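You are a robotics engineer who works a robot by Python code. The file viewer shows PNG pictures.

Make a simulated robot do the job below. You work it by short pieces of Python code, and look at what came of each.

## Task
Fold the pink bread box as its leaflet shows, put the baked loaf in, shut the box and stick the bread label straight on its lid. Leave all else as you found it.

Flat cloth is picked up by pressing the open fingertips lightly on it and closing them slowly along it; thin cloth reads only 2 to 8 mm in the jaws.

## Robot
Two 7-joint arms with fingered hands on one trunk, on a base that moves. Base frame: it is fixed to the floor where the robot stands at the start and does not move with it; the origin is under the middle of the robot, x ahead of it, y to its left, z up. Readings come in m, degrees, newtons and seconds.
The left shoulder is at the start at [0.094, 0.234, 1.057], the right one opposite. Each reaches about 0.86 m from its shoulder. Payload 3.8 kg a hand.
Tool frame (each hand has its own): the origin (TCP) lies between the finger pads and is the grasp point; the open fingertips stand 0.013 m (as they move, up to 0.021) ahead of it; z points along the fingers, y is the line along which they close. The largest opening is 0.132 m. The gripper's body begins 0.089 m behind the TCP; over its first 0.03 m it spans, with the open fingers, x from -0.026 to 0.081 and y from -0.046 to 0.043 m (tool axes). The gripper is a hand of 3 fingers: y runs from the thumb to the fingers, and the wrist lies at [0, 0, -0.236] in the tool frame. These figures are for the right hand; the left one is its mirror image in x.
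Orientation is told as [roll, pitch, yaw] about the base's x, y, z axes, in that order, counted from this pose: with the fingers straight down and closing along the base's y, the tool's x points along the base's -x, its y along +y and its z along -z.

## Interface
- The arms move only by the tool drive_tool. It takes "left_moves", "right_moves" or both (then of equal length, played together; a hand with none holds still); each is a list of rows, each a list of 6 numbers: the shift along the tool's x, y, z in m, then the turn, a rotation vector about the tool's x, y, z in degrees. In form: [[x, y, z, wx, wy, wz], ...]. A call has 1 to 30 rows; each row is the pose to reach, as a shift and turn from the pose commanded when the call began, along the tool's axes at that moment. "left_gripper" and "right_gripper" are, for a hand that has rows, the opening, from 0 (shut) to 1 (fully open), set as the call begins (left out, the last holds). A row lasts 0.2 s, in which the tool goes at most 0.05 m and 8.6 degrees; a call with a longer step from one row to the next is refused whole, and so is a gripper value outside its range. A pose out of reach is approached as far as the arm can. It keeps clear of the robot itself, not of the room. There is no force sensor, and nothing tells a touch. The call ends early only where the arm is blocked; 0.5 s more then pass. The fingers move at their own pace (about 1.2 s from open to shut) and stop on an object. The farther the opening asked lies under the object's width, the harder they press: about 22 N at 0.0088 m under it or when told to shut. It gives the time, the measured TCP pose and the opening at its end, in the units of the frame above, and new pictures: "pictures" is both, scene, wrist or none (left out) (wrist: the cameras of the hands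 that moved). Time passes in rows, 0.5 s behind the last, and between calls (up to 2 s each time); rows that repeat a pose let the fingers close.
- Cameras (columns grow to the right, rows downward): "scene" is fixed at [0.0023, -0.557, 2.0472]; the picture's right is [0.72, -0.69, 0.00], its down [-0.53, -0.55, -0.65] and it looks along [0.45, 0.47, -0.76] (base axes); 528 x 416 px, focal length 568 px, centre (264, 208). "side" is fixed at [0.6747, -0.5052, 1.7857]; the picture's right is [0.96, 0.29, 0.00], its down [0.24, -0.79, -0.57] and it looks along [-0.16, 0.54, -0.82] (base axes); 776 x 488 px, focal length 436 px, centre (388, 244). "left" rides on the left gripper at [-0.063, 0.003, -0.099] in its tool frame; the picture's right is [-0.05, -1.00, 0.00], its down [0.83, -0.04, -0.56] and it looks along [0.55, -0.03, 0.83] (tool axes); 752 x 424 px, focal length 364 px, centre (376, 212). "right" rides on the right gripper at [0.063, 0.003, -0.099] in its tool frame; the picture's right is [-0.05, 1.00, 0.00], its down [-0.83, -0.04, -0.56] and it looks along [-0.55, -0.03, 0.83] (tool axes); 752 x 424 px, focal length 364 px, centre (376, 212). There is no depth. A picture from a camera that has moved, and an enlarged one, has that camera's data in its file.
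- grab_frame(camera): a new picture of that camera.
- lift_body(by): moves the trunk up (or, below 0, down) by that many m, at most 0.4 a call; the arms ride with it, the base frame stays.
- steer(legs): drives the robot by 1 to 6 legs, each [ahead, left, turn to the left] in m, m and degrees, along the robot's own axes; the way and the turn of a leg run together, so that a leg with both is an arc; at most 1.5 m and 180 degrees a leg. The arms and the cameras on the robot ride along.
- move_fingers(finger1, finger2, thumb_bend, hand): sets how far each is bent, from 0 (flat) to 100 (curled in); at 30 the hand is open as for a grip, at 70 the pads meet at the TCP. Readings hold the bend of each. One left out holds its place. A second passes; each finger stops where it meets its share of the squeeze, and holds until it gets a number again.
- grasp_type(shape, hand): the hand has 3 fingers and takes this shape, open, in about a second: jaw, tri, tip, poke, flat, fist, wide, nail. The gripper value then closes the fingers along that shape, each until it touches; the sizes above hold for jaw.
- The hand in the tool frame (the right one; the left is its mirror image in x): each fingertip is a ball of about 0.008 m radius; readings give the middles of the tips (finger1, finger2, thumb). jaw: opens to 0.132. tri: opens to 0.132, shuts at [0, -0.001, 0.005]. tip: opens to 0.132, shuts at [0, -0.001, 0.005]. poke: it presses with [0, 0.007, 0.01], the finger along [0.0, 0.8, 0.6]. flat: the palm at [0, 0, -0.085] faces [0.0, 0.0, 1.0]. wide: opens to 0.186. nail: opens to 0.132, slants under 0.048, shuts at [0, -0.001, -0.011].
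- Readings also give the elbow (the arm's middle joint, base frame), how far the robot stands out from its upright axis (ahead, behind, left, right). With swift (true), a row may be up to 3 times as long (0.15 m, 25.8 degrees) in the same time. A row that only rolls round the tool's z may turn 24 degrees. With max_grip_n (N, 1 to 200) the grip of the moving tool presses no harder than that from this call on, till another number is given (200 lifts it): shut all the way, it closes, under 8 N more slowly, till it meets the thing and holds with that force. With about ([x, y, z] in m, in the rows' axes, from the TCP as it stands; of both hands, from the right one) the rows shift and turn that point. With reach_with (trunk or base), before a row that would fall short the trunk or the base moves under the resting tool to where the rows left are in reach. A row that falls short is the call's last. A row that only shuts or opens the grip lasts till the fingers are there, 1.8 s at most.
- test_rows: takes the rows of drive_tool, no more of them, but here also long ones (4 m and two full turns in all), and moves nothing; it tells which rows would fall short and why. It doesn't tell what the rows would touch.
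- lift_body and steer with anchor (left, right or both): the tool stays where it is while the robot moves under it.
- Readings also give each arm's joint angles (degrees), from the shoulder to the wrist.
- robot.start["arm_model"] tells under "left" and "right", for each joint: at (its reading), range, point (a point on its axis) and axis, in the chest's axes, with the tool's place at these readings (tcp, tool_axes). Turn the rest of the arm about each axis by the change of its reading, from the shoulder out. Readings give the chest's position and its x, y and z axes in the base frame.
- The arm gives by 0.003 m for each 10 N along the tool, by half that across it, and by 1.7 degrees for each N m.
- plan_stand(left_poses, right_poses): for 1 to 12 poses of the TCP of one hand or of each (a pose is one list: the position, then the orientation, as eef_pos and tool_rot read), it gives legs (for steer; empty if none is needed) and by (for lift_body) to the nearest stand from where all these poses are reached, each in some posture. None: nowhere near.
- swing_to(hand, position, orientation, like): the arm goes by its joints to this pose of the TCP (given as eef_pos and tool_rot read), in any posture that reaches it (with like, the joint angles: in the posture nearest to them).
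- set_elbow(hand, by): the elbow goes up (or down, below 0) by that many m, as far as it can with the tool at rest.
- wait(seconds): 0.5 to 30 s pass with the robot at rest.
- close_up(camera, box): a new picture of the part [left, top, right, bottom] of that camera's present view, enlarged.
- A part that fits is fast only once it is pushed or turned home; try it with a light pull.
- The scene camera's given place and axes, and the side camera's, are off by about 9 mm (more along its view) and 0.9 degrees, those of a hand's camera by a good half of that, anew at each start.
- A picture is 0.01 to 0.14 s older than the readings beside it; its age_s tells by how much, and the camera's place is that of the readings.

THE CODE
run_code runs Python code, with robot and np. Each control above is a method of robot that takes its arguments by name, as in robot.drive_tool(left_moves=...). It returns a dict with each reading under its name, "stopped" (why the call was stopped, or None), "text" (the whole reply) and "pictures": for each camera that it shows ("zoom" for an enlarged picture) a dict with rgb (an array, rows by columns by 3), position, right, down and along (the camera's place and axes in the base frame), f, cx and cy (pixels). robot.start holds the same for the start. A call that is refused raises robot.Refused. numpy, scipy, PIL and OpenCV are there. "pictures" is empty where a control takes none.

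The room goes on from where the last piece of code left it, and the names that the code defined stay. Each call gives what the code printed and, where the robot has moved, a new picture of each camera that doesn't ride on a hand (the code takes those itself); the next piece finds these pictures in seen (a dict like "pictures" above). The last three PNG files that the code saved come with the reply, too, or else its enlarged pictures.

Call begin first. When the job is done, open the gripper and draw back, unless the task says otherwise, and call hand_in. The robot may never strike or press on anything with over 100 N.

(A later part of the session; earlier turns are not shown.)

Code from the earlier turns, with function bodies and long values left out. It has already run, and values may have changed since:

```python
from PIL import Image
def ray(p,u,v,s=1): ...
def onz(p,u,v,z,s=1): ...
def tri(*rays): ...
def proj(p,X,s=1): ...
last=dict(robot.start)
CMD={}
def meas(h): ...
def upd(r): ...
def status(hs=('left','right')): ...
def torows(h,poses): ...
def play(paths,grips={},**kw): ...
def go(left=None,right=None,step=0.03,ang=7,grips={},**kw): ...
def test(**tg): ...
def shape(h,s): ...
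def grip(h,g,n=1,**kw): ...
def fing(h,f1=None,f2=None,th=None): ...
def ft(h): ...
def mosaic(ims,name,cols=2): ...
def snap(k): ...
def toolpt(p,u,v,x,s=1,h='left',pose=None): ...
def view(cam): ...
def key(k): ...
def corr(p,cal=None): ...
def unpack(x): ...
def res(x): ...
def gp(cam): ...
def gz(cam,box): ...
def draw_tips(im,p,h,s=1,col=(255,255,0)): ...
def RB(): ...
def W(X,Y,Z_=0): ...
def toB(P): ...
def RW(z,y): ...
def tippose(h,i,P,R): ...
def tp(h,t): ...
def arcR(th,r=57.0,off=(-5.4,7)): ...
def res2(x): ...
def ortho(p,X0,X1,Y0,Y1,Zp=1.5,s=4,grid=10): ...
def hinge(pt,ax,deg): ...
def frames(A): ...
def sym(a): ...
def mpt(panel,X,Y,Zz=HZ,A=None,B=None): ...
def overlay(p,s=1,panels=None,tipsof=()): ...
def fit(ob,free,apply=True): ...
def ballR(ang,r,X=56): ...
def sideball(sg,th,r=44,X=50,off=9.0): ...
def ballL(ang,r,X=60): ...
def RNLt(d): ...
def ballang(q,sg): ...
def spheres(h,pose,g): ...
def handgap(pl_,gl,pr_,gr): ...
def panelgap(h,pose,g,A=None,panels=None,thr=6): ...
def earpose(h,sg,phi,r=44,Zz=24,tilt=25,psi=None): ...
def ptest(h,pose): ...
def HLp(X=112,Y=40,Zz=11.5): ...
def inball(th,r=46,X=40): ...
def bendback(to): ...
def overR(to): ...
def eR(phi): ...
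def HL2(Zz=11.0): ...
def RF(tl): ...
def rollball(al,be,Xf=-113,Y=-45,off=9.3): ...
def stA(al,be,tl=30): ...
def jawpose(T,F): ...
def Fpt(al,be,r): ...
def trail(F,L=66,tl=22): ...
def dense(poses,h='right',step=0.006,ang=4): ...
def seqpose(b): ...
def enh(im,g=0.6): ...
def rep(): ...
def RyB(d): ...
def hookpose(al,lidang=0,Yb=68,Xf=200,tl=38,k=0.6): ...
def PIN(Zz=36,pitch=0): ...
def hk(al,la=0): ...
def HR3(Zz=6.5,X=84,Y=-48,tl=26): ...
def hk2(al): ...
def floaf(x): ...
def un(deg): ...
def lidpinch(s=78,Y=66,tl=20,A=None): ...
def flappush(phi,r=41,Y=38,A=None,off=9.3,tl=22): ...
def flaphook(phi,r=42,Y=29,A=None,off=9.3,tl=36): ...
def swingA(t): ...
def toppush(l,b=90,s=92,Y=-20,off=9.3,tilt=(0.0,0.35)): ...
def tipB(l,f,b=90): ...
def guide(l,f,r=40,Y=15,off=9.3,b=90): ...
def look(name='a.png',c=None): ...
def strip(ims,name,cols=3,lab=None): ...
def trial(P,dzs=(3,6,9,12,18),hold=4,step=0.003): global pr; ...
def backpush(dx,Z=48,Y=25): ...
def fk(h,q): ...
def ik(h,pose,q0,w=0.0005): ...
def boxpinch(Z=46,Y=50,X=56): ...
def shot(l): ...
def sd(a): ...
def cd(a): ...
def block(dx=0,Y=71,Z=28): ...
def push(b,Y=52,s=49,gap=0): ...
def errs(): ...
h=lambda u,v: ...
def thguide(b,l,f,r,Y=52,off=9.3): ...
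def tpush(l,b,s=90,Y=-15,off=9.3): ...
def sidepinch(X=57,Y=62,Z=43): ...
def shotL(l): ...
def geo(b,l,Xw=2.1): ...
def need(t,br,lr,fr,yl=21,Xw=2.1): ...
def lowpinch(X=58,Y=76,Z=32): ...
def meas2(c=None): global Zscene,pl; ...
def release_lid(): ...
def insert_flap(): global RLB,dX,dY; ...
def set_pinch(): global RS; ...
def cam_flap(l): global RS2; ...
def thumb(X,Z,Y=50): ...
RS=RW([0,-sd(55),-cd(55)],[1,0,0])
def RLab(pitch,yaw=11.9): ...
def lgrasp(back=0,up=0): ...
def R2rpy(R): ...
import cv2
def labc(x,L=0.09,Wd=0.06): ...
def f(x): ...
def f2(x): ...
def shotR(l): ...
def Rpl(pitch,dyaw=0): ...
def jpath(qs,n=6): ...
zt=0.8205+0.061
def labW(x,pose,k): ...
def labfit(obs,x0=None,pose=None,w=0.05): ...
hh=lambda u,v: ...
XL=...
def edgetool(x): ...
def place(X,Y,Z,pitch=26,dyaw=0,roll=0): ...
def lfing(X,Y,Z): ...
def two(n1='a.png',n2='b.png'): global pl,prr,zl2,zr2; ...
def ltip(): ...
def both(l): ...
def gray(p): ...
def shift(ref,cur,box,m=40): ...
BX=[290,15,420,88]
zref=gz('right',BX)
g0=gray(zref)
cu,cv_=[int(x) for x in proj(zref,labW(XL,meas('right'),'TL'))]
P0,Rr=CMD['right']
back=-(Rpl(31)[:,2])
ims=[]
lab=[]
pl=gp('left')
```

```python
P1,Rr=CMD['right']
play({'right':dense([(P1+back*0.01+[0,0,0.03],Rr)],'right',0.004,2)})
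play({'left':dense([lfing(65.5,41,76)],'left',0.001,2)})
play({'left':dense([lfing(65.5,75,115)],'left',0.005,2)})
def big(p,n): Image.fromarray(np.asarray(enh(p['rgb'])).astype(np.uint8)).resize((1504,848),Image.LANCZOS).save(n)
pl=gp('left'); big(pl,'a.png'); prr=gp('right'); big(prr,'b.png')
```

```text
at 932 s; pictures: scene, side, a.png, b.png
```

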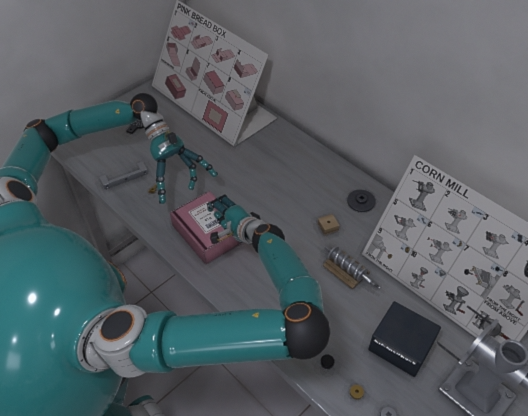

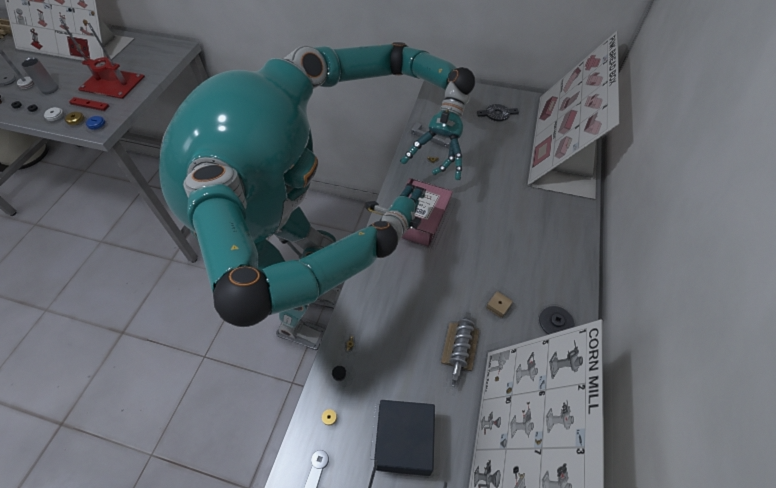

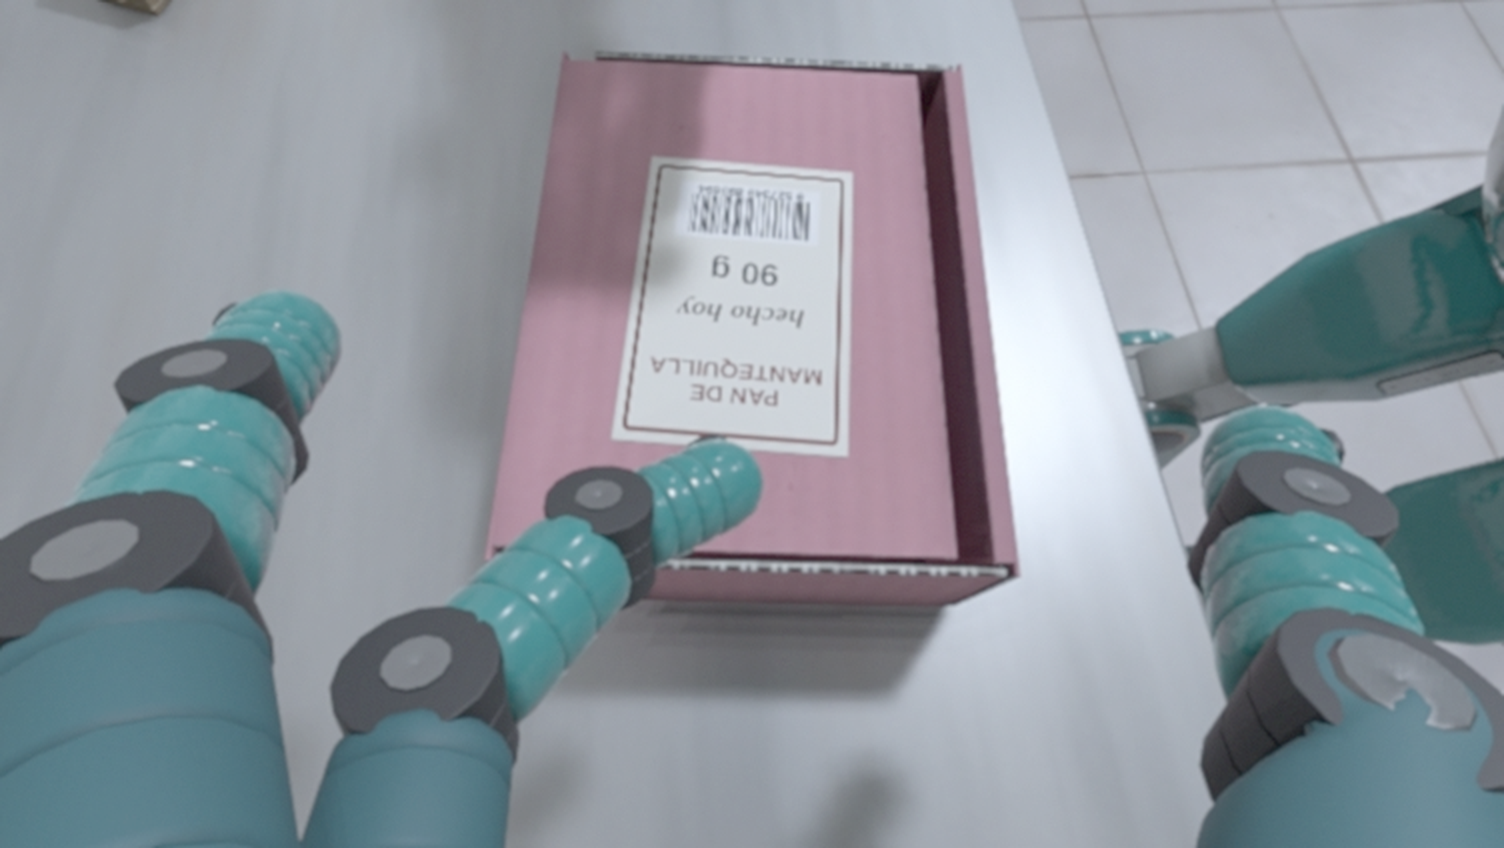

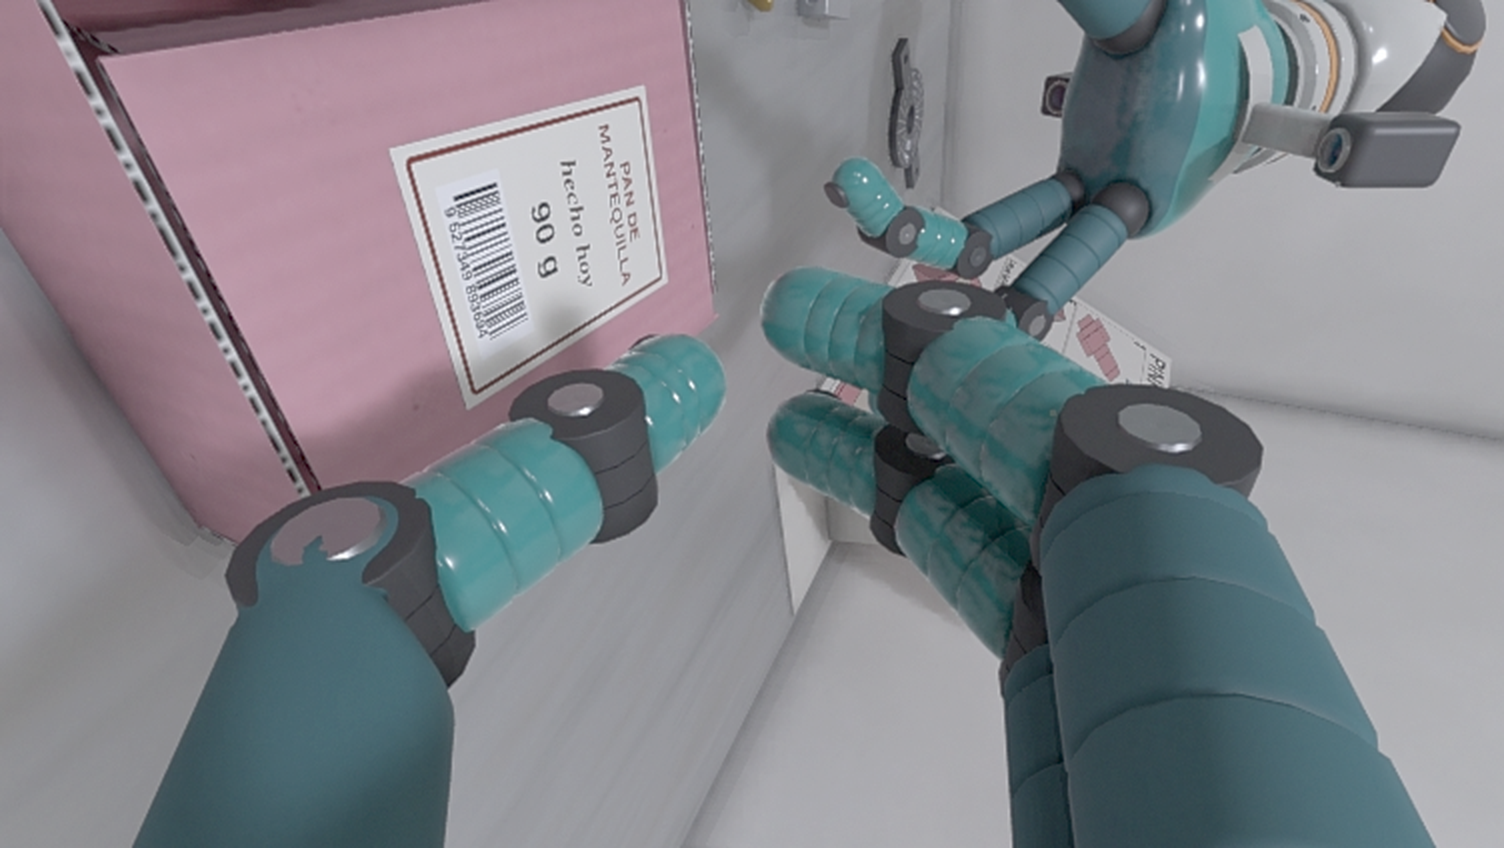

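```python
def lidframe(lid,labp,L=112.6):
    src=np.float32([lid[k] for k in ('ff','fn','bn','bf')]); dst=np.float32([[-L/2,-77.5],[-L/2,77.5],[L/2,77.5],[L/2,-77.5]])
    H=cv2.getPerspectiveTransform(src,dst)
    c={k:cv2.perspectiveTransform(np.float32([[v]]),H)[0,0] for k,v in labp.items()}
    cen=np.mean(list(c.values()),0); d=(c['TL']+c['TR']-c['BL']-c['BR'])/2; e=(c['TR']+c['BR']-c['TL']-c['BL'])/2
    print({k:v.round(1) for k,v in c.items()}); print('centre',cen.round(1),'turn long',round(float(np.degrees(np.arctan2(-d[0],d[1]))),2),'turn short',round(float(np.degrees(np.arctan2(e[1],e[0]))),2),'size',np.linalg.norm(d).round(1),np.linalg.norm(e).round(1))
lidp={'ff':(917,74),'fn':(958,559),'bf':(564,60),'bn':(489,547)}
labp={'BR':(652,156),'BL':(853,172),'TL':(848,457),'TR':(611,439)}
lidframe(lidp,labp)
print('ff',toB(tri(ray(pl,*hh(917,74)),ray(prr,*hh(101,57)))[0]).round(1))
for k,uv in {'BL':(389,150),'TL':(645,85),'TR':(668,281),'BR':(467,410)}.items(): t=tri(ray(pl,*hh(*labp[k])),ray(prr,*hh(*uv))); print(k,toB(t[0]).round(1),np.round(t[1][0]*1000,1))
for k,(u,v) in lidp.items(): print(k,toB(onz(pl,u/2,v/2,0.8205+(0.061 if k[0]=='b' else 0.0575))).round(1))
for k,(u,v) in {'wf':(962,66),'wn':(1018,577)}.items(): print(k,toB(onz(pl,u/2,v/2,zt)).round(1))
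```

```text
{'BR': array([ 25.9, -40.8], dtype=float32), 'BL': array([-34.5, -37.6], dtype=float32), 'TL': array([-30.3,  52.3], dtype=float32), 'TR': array([29.9, 49.3], dtype=float32)}
centre [-2.3  5.8] turn long -2.59 turn short -2.95 size 90.1 60.3
ff [ 10.7 -82.1  57.3]
BL [ 32.6 -41.6  57.1] 0.1
TL [36.  49.4 56.1] 0.1
TR [96.5 47.4 56.9] 0.8
BR [ 93.  -43.4  57.5] 0.6
ff [ 11.  -81.9  57.5]
fn [ 9.8 75.2 57.5]
bf [123.2 -76.7  61. ]
bn [122.4  76.7  61. ]
wf [ -2.6 -82.4  61. ]
wn [-3.2 79.7 61. ]
at 932 s; pictures: none, as the robot has not moved
```

```python
P1,Rr=CMD['right']
play({'right':dense([(P1+back*0.035,Rr)],'right',0.005,2)})
play({'left':dense([lfing(62,10,100),lfing(62,-20,80),lfing(62,-20,72)],'left',0.004,2)}); print(ltip())
prr=gp('right'); u,v=proj(prr,W(32,-41.6,58)); print(u,v)
BX=[int(u-90),int(v-50),int(u+90),int(v+51)]
zref=gz('right',BX); g0=gray(zref); cu,cv_=[int(x) for x in proj(zref,W(32,-41.6,58))]; print(cu,cv_)
ims=[zref['rgb']];lab=['ref']
for zz in np.arange(71,65.9,-0.7):
    play({'left':dense([lfing(62,-20,zz)],'left',0.001,2)}); z=gz('right',BX); s_=shift(g0,gray(z),(cu-50,cv_-50,cu+50,cv_+50)); print(round(zz,1),ltip(),s_)
    if abs(s_[0])+abs(s_[1])>=2: break
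ims.append(z['rgb']); lab.append(zz)
strip(ims,'a.png',2,lab); pl=gp('left'); big(pl,'b.png')
```

```text
[ 61.8 -18.5  71.5]
218.20280337295904 56.78820532955342
376 213
71.0 [ 60.7 -20.3  69.9] (0, 0, 1.0)
70.3 [ 62.6 -19.7  69.6] (0, 0, 1.0)
69.6 [ 61.4 -18.7  68.4] (0, 0, 1.0)
68.9 [ 61.4 -19.2  68. ] (-2, 0, 0.99)
at 942 s; pictures: scene, side, a.png, b.png
```

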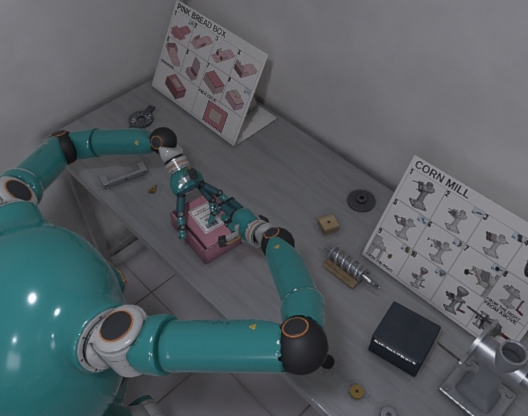

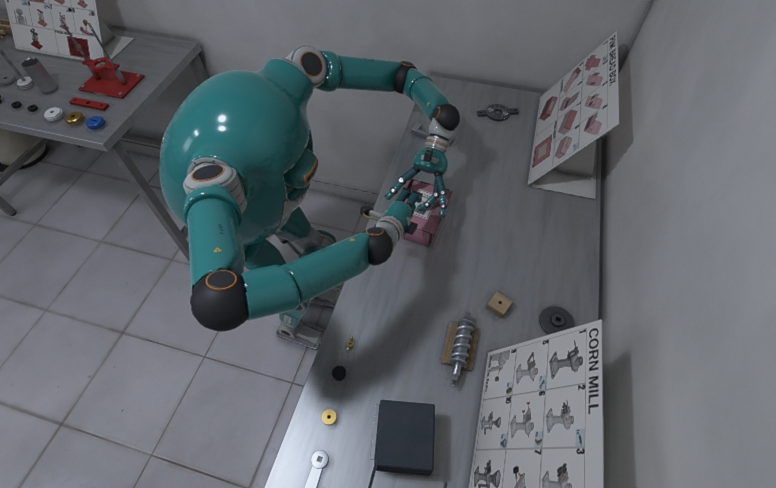

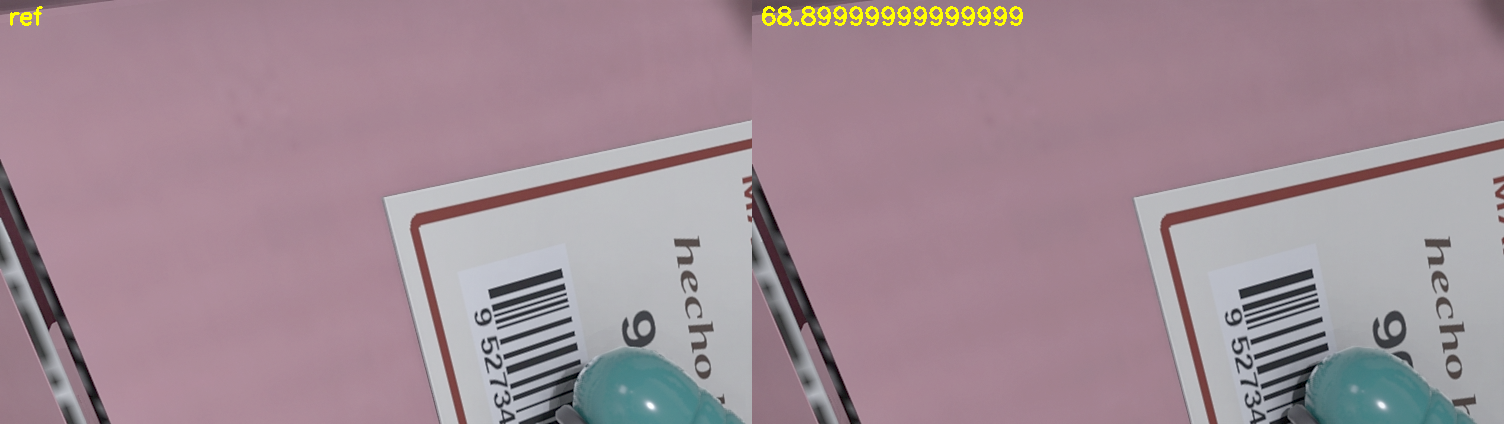

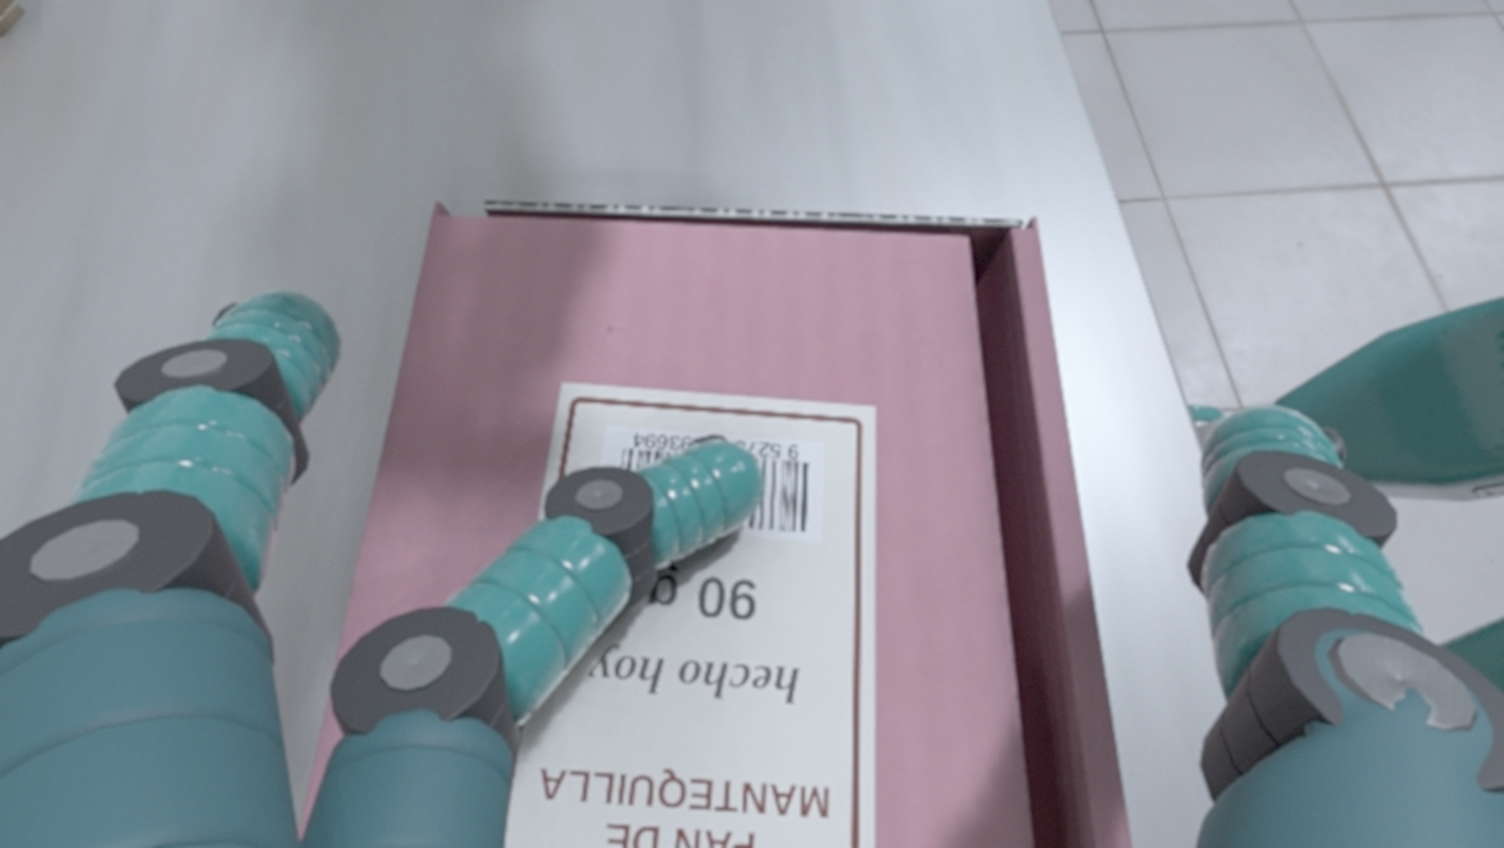

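```python
play({'left':dense([lfing(64.3,-23.5,68.8)],'left',0.0007,2)}); z=gz('right',BX); print(ltip(),shift(g0,gray(z),(cu-50,cv_-50,cu+50,cv_+50),60))
strip([zref['rgb'],z['rgb']],'a.png',2,['ref','drag']); pl=gp('left'); big(pl,'b.png')
```

```text
[ 63.6 -20.5  67.9] (-4, 2, 0.98)
at 944 s; pictures: scene, side, a.png, b.png
```

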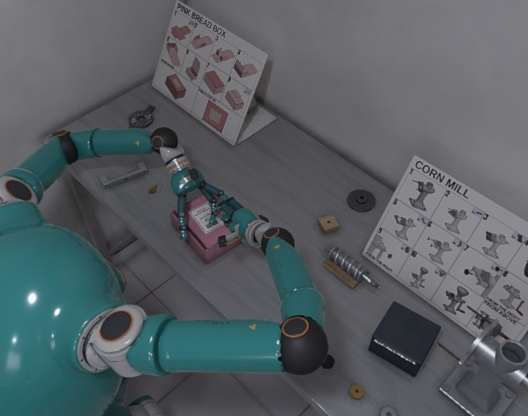

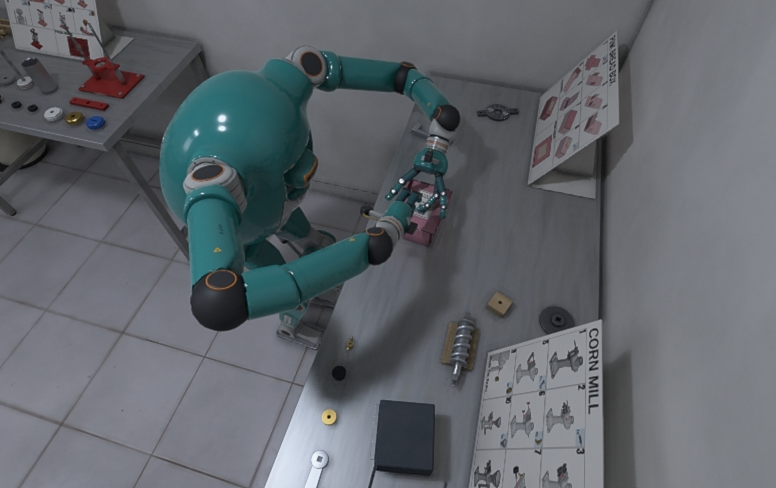

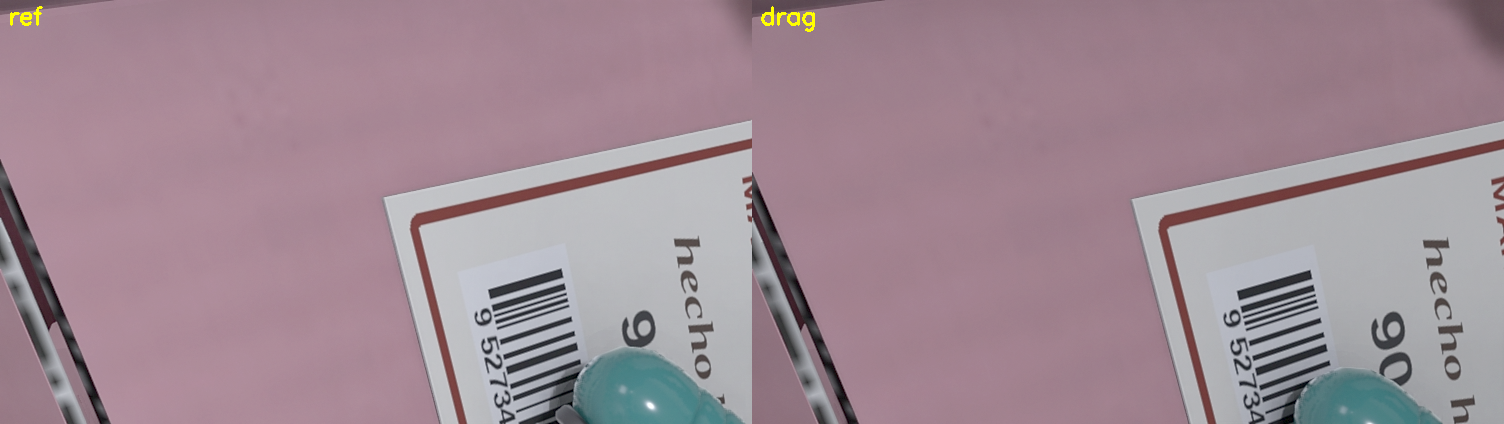

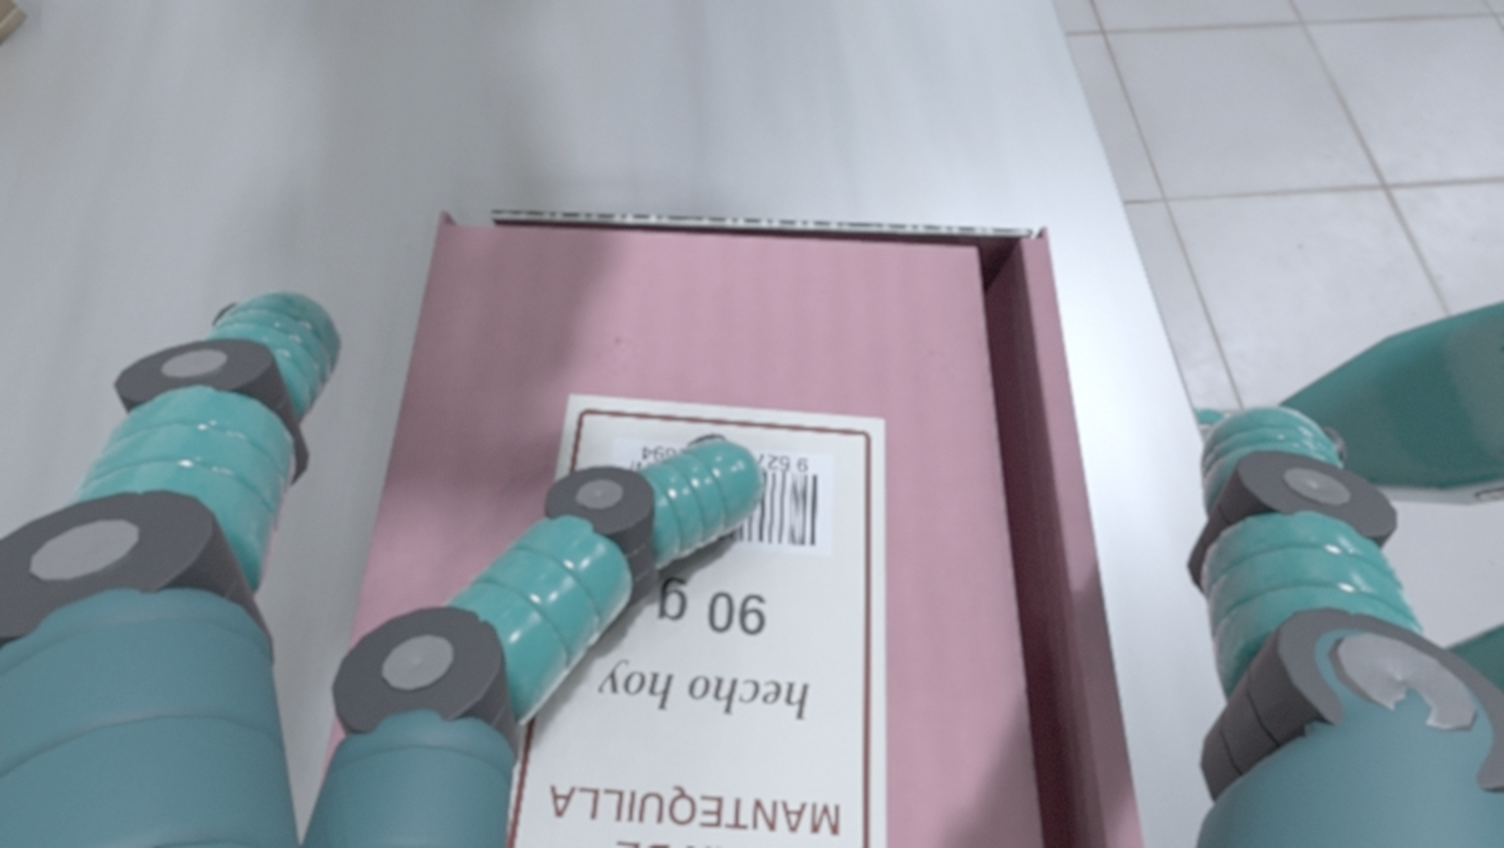

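```python
play({'left':dense([lfing(66.8,-27.5,68.1)],'left',0.0007,2)}); z2=gz('right',BX); print(ltip(),shift(g0,gray(z2),(cu-50,cv_-50,cu+50,cv_+50),60))
strip([zref['rgb'],z2['rgb']],'a.png',2,['ref','drag2']); pl=gp('left'); big(pl,'b.png')
```

```text
[ 66.9 -28.2  67.9] (-9, 6, 0.98)
at 945 s; pictures: scene, side, a.png, b.png
```

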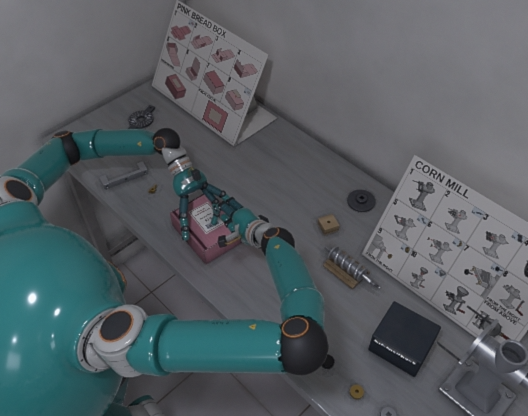

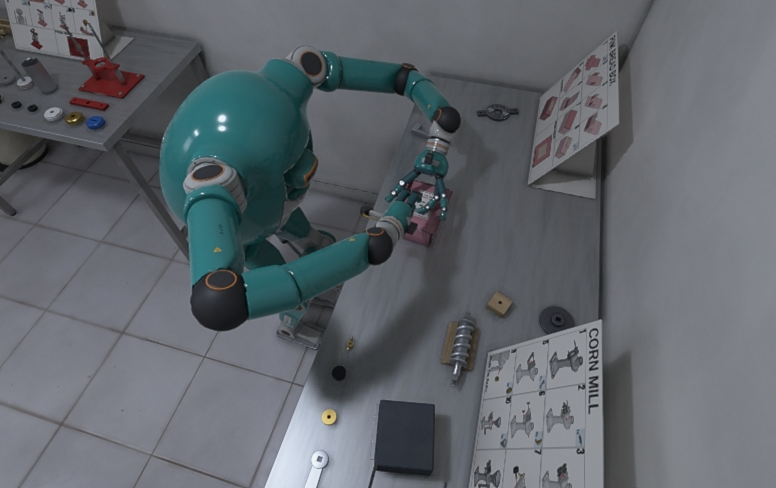

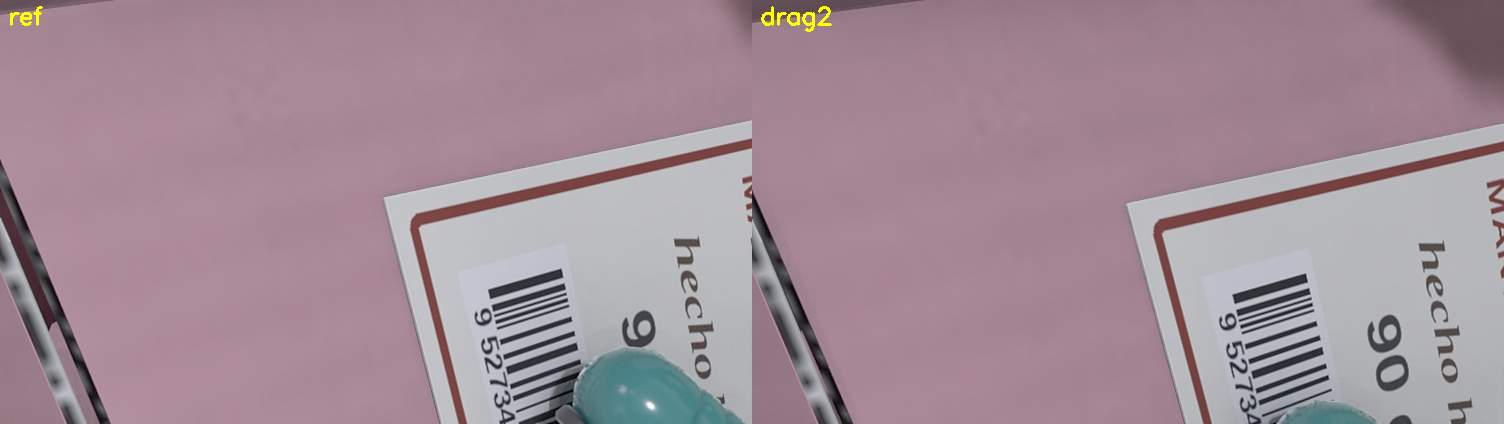

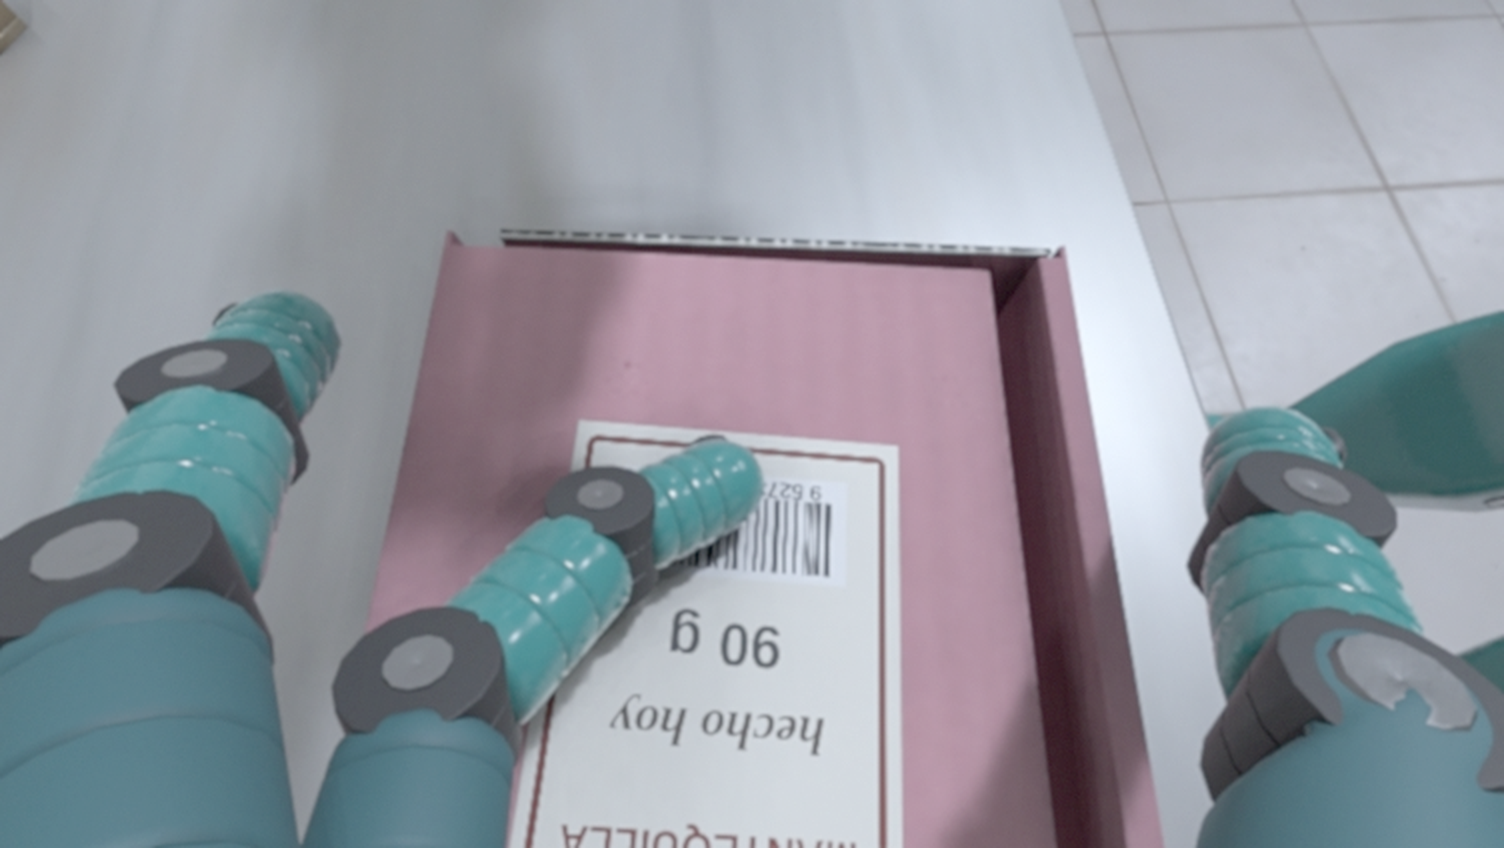

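```python
play({'left':dense([lfing(66.8,-27.5,72)],'left',0.001,2)})
play({'left':dense([lfing(66,-10,100),(W(57.5,125,110),RS)],'left',0.008,2)})
P1,Rr=CMD['right']
play({'right':dense([(np.array([0.52,0.03,1.08]),Rpl(45))],'right',0.015,4)}); status()
Pt=(np.array([0.51,0.10,1.08]),tpush(94,87)[1])
qa=np.array(last['right_joint angles']); qb,e=ik('right',Pt,np.array([114,65,-58,110,104,-85,-1.])); print(np.round(qb),e)
for t in np.linspace(0,1,7):
    p,R_,pts=fk('right',qa+(qb-qa)*t); print(round(t,2),p.round(3),'elbow',pts[3].round(2))
pl=gp('left'); big(pl,'a.png')
```

```text
left [0.5431 0.3647 0.9307] [0.3, -55.0, -97.2] err mm [1.1 1.  0.2] deg 0.3 gap 0.139 [30.0, 70.0, 30.0] q [61.9, 70.6, -23.7, 100.2, -55.0, 75.6, -151.7]
right [0.5193 0.0296 1.0807] [45.0, 0.2, -6.4] err mm [-0.7 -0.4  0.7] deg 0.2 gap 0.0049 [68.0, 68.0, 69.0] q [149.8, 96.6, -109.9, 110.7, -32.6, 60.8, 127.7]
[117.  69. -52. 107. 116. -94. -11.] 3.0442743165157417e-06
0.0 [0.521 0.029 1.08 ] elbow [ 0.26 -0.31  1.23]
0.17 [0.565 0.12  1.202] elbow [ 0.28 -0.29  1.23]
0.33 [0.626 0.138 1.293] elbow [ 0.3  -0.28  1.23]
0.5 [0.687 0.119 1.301] elbow [ 0.33 -0.27  1.23]
0.67 [0.703 0.107 1.228] elbow [ 0.35 -0.25  1.21]
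0.83 [0.638 0.111 1.131] elbow [ 0.37 -0.24  1.2 ]
1.0 [0.51 0.1  1.08] elbow [ 0.39 -0.23  1.18]
at 954 s; pictures: scene, side, a.png
```

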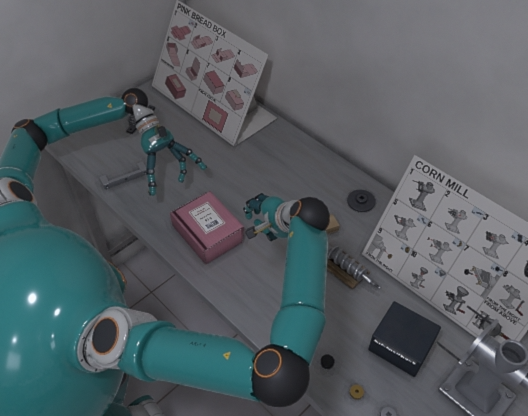

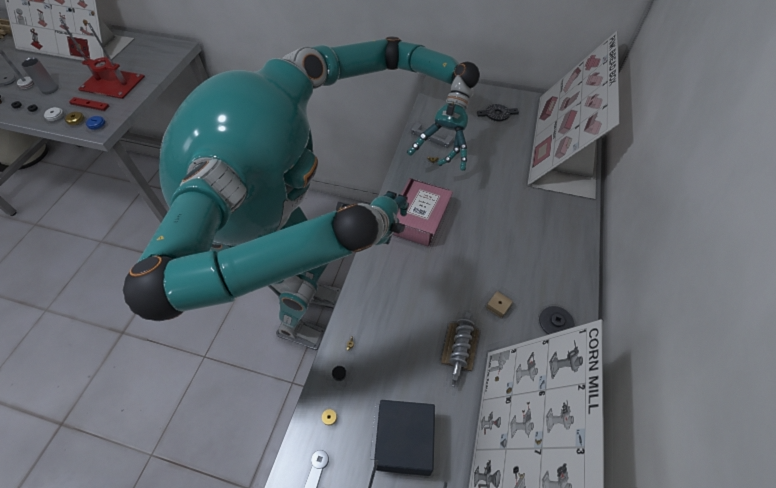

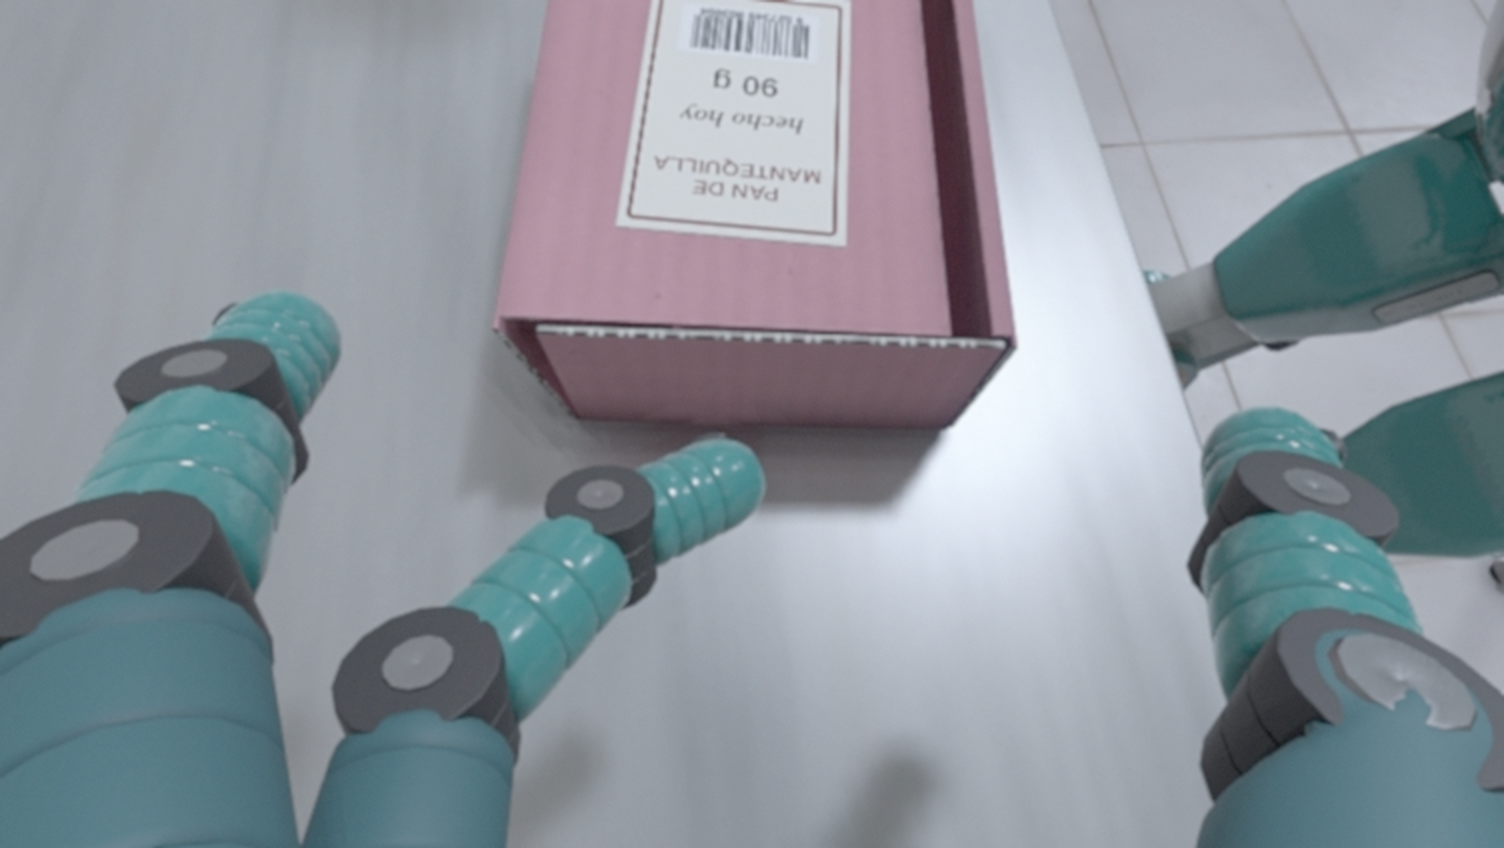

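```python
Rt=tpush(94,87)[1]
hv=(tpush(94,87)[0]+[0,0,0.05],Rt)
test(right=dense([Pt,hv,tpush(94,87),tpush(92,90,s=40,Y=30),tpush(92,90,s=40,Y=-30)],'right',0.04,8))
q=np.array(last['right_joint angles'])
for P in [Pt,hv,tpush(94,87),tpush(92,90,s=40,Y=30)]: q,e=ik('right',P,q); print(np.round(q),round(e,4))
```

```text
every row is in reach
right fingertips at the last pose, as now bent (base frame): [[0.542, 0.216, 0.89], [0.566, 0.213, 0.89], [0.552, 0.193, 0.884]]
[ 162.   73. -113.  108.  -43.   69.  151.] 0.0
[ 152.   50. -117.  111.  -52.   42.  165.] 0.0
[ 148.   47. -121.  112.  -57.   35.  168.] 0.0
[ 142.   40. -115.   96.  -52.   42.  161.] 0.0
at 954 s; pictures: scene, side
```

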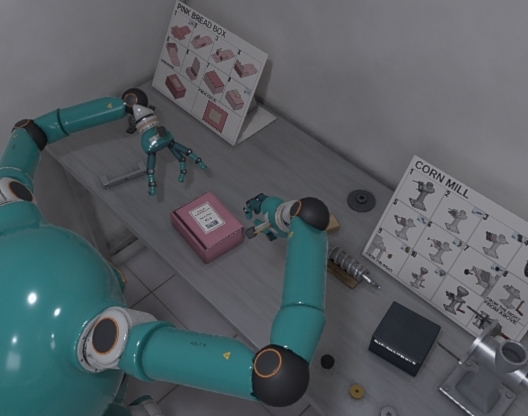

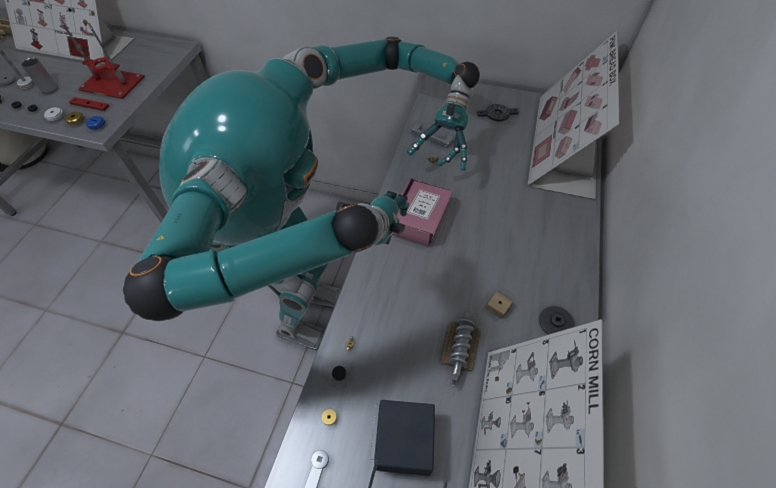

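```python
Pe=(np.array([0.55,0.0,1.06]),RLab(22,72))
play({'right':dense([Pe],'right',0.015,4)},{'right':0.0},max_grip_n=8); status(['right'])
qa=np.array(last['right_joint angles']); qb,e=ik('right',Pe,np.array([120,100,-80,120,140,-35,-45.])); print(np.round(qb),e)
for t in np.linspace(0,1,7):
    p,R_,pts=fk('right',qa+(qb-qa)*t); print(round(t,2),p.round(3),'elbow',pts[3].round(2))
```

```text
right [ 0.55   -0.0014  1.0586] [68.1, 0.2, -18.0] err mm [ 0.  -1.4 -1.4] deg 0.2 gap 0.0001 [72.0, 72.0, 70.0] q [135.9, 107.1, -112.2, 114.3, -10.0, 42.0, 101.6]
[ 62. 105. -32. 113. 164. -43. -69.] 0.0001360939429942358
0.0 [ 0.551 -0.001  1.059] elbow [ 0.21 -0.33  1.19]
0.17 [ 0.609 -0.007  1.129] elbow [ 0.22 -0.33  1.18]
0.33 [ 0.663 -0.047  1.151] elbow [ 0.22 -0.33  1.18]
0.5 [ 0.689 -0.084  1.12 ] elbow [ 0.22 -0.34  1.17]
0.67 [ 0.675 -0.086  1.067] elbow [ 0.22 -0.34  1.17]
0.83 [ 0.623 -0.05   1.035] elbow [ 0.22 -0.34  1.16]
1.0 [0.55 0.   1.06] elbow [ 0.21 -0.34  1.16]
at 956 s; pictures: scene, side
```

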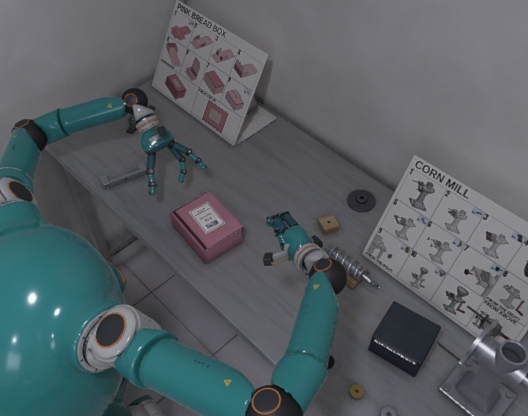

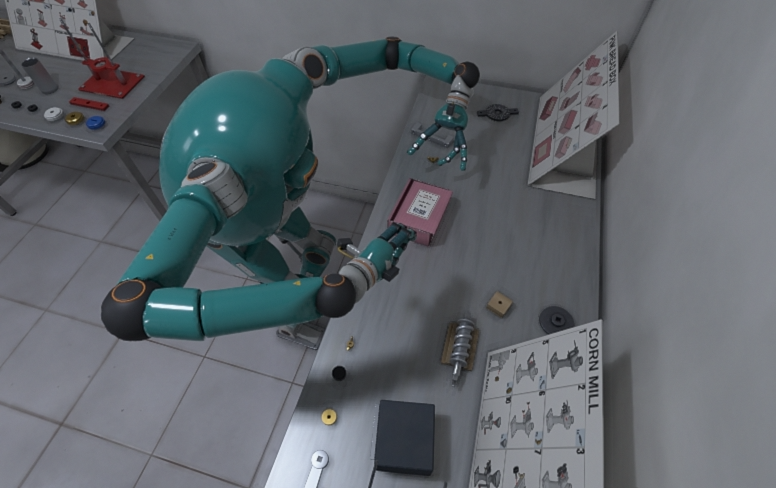

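```python
Pf=(np.array([0.55,0.0,1.08]),RLab(40,75))
qb,e=ik('right',Pf,np.array([115,100,-75,115,140,-55,-45.])); print(np.round(qb),e)
for t in np.linspace(0,1,7):
    p,R_,pts=fk('right',qa+(qb-qa)*t); print(round(t,2),p.round(3))
done=False
for P,like in ((Pf,qb),(Pe,np.array([120,100,-95,114,150,-40,-60.]))):
    try:
        r=upd(robot.swing_to(hand='right',position=[float(x) for x in P[0]],orientation=R2rpy(P[1]),like=[float(x) for x in like])); CMD['right']=P; done=True; break
    except robot.Refused as e: print('refused',e)
status()
```

```text
[116. 101. -74. 109. 143. -59. -47.] 2.0379736813452637e-06
0.0 [ 0.551 -0.001  1.059]
0.17 [ 0.619 -0.008  1.141]
0.33 [ 0.676 -0.047  1.176]
0.5 [ 0.705 -0.084  1.159]
0.67 [ 0.694 -0.088  1.113]
0.83 [ 0.64  -0.052  1.075]
1.0 [0.55 0.   1.08]
left [0.543  0.3643 0.9313] [0.3, -55.0, -97.3] err mm [1.  0.6 0.8] deg 0.4 gap 0.139 [30.0, 70.0, 30.0] q [61.7, 70.4, -23.9, 100.1, -55.2, 75.5, -151.9]
right [ 0.5489 -0.0011  1.08  ] [50.1, -0.2, -15.1] err mm [-1.1 -1.1  0. ] deg 0.2 gap 0.0001 [72.0, 72.0, 70.0] q [109.1, 100.5, -67.3, 108.9, 142.1, -59.5, -46.1]
at 962 s; pictures: scene, side
```

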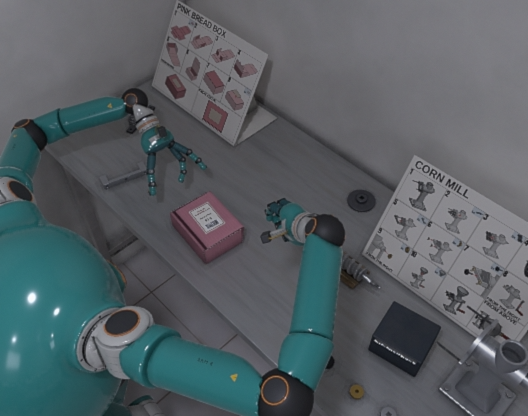

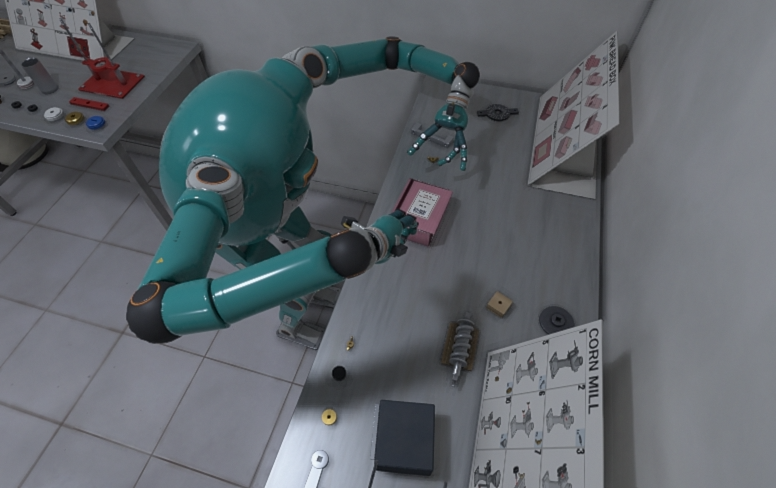

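```python
shape('left','wide'); grip('left',0.86,3,max_grip_n=3)
play({'left':dense([sidepinch(57.5,125,74),sidepinch(57.5,90,50),sidepinch(57.5,70,44)],'left',0.008,2)})
play({'right':dense([Pt,hv],'right',0.015,4)})
play({'right':dense([tpush(90,84,off=16)],'right',0.004,4)}); status()
def rtips():
    p,R_=meas('right'); return [toB(p+R_@np.array(t)).round(1) for t in last['right_fingertips']]
def ltips():
    p,R_=meas('left'); return [toB(p+R_@np.array(t)).round(1) for t in last['left_fingertips']]
print(rtips(),ltips())
pl=gp('left'); big(pl,'a.png'); prr=gp('right'); big(prr,'b.png')
```

```text
left [0.5351 0.31   0.8662] [0.3, -55.0, -97.3] err mm [-0.7  0.9  1.7] deg 0.4 gap 0.1576 [17.0, 17.0, 11.0] q [59.2, 62.1, -30.4, 102.2, -64.8, 67.8, -150.9]
right [0.5129 0.2213 0.9086] [19.5, 0.0, -6.5] err mm [-0.4 -1.1 -0.1] deg 0.2 gap 0.0001 [72.0, 72.0, 70.0] q [119.0, 52.5, -82.9, 110.5, 99.7, -62.9, -0.6]
[array([ 32.5, -15. ,  85.7]), array([ 56.3, -14.1,  84.7]), array([ 45.2, -22. ,  84. ])] [array([144.9,  65.1,  57.7]), array([145.6,  78.9,  37.8]), array([-32. ,  75.8,  48.7])]
at 979 s; pictures: scene, side, a.png, b.png
```

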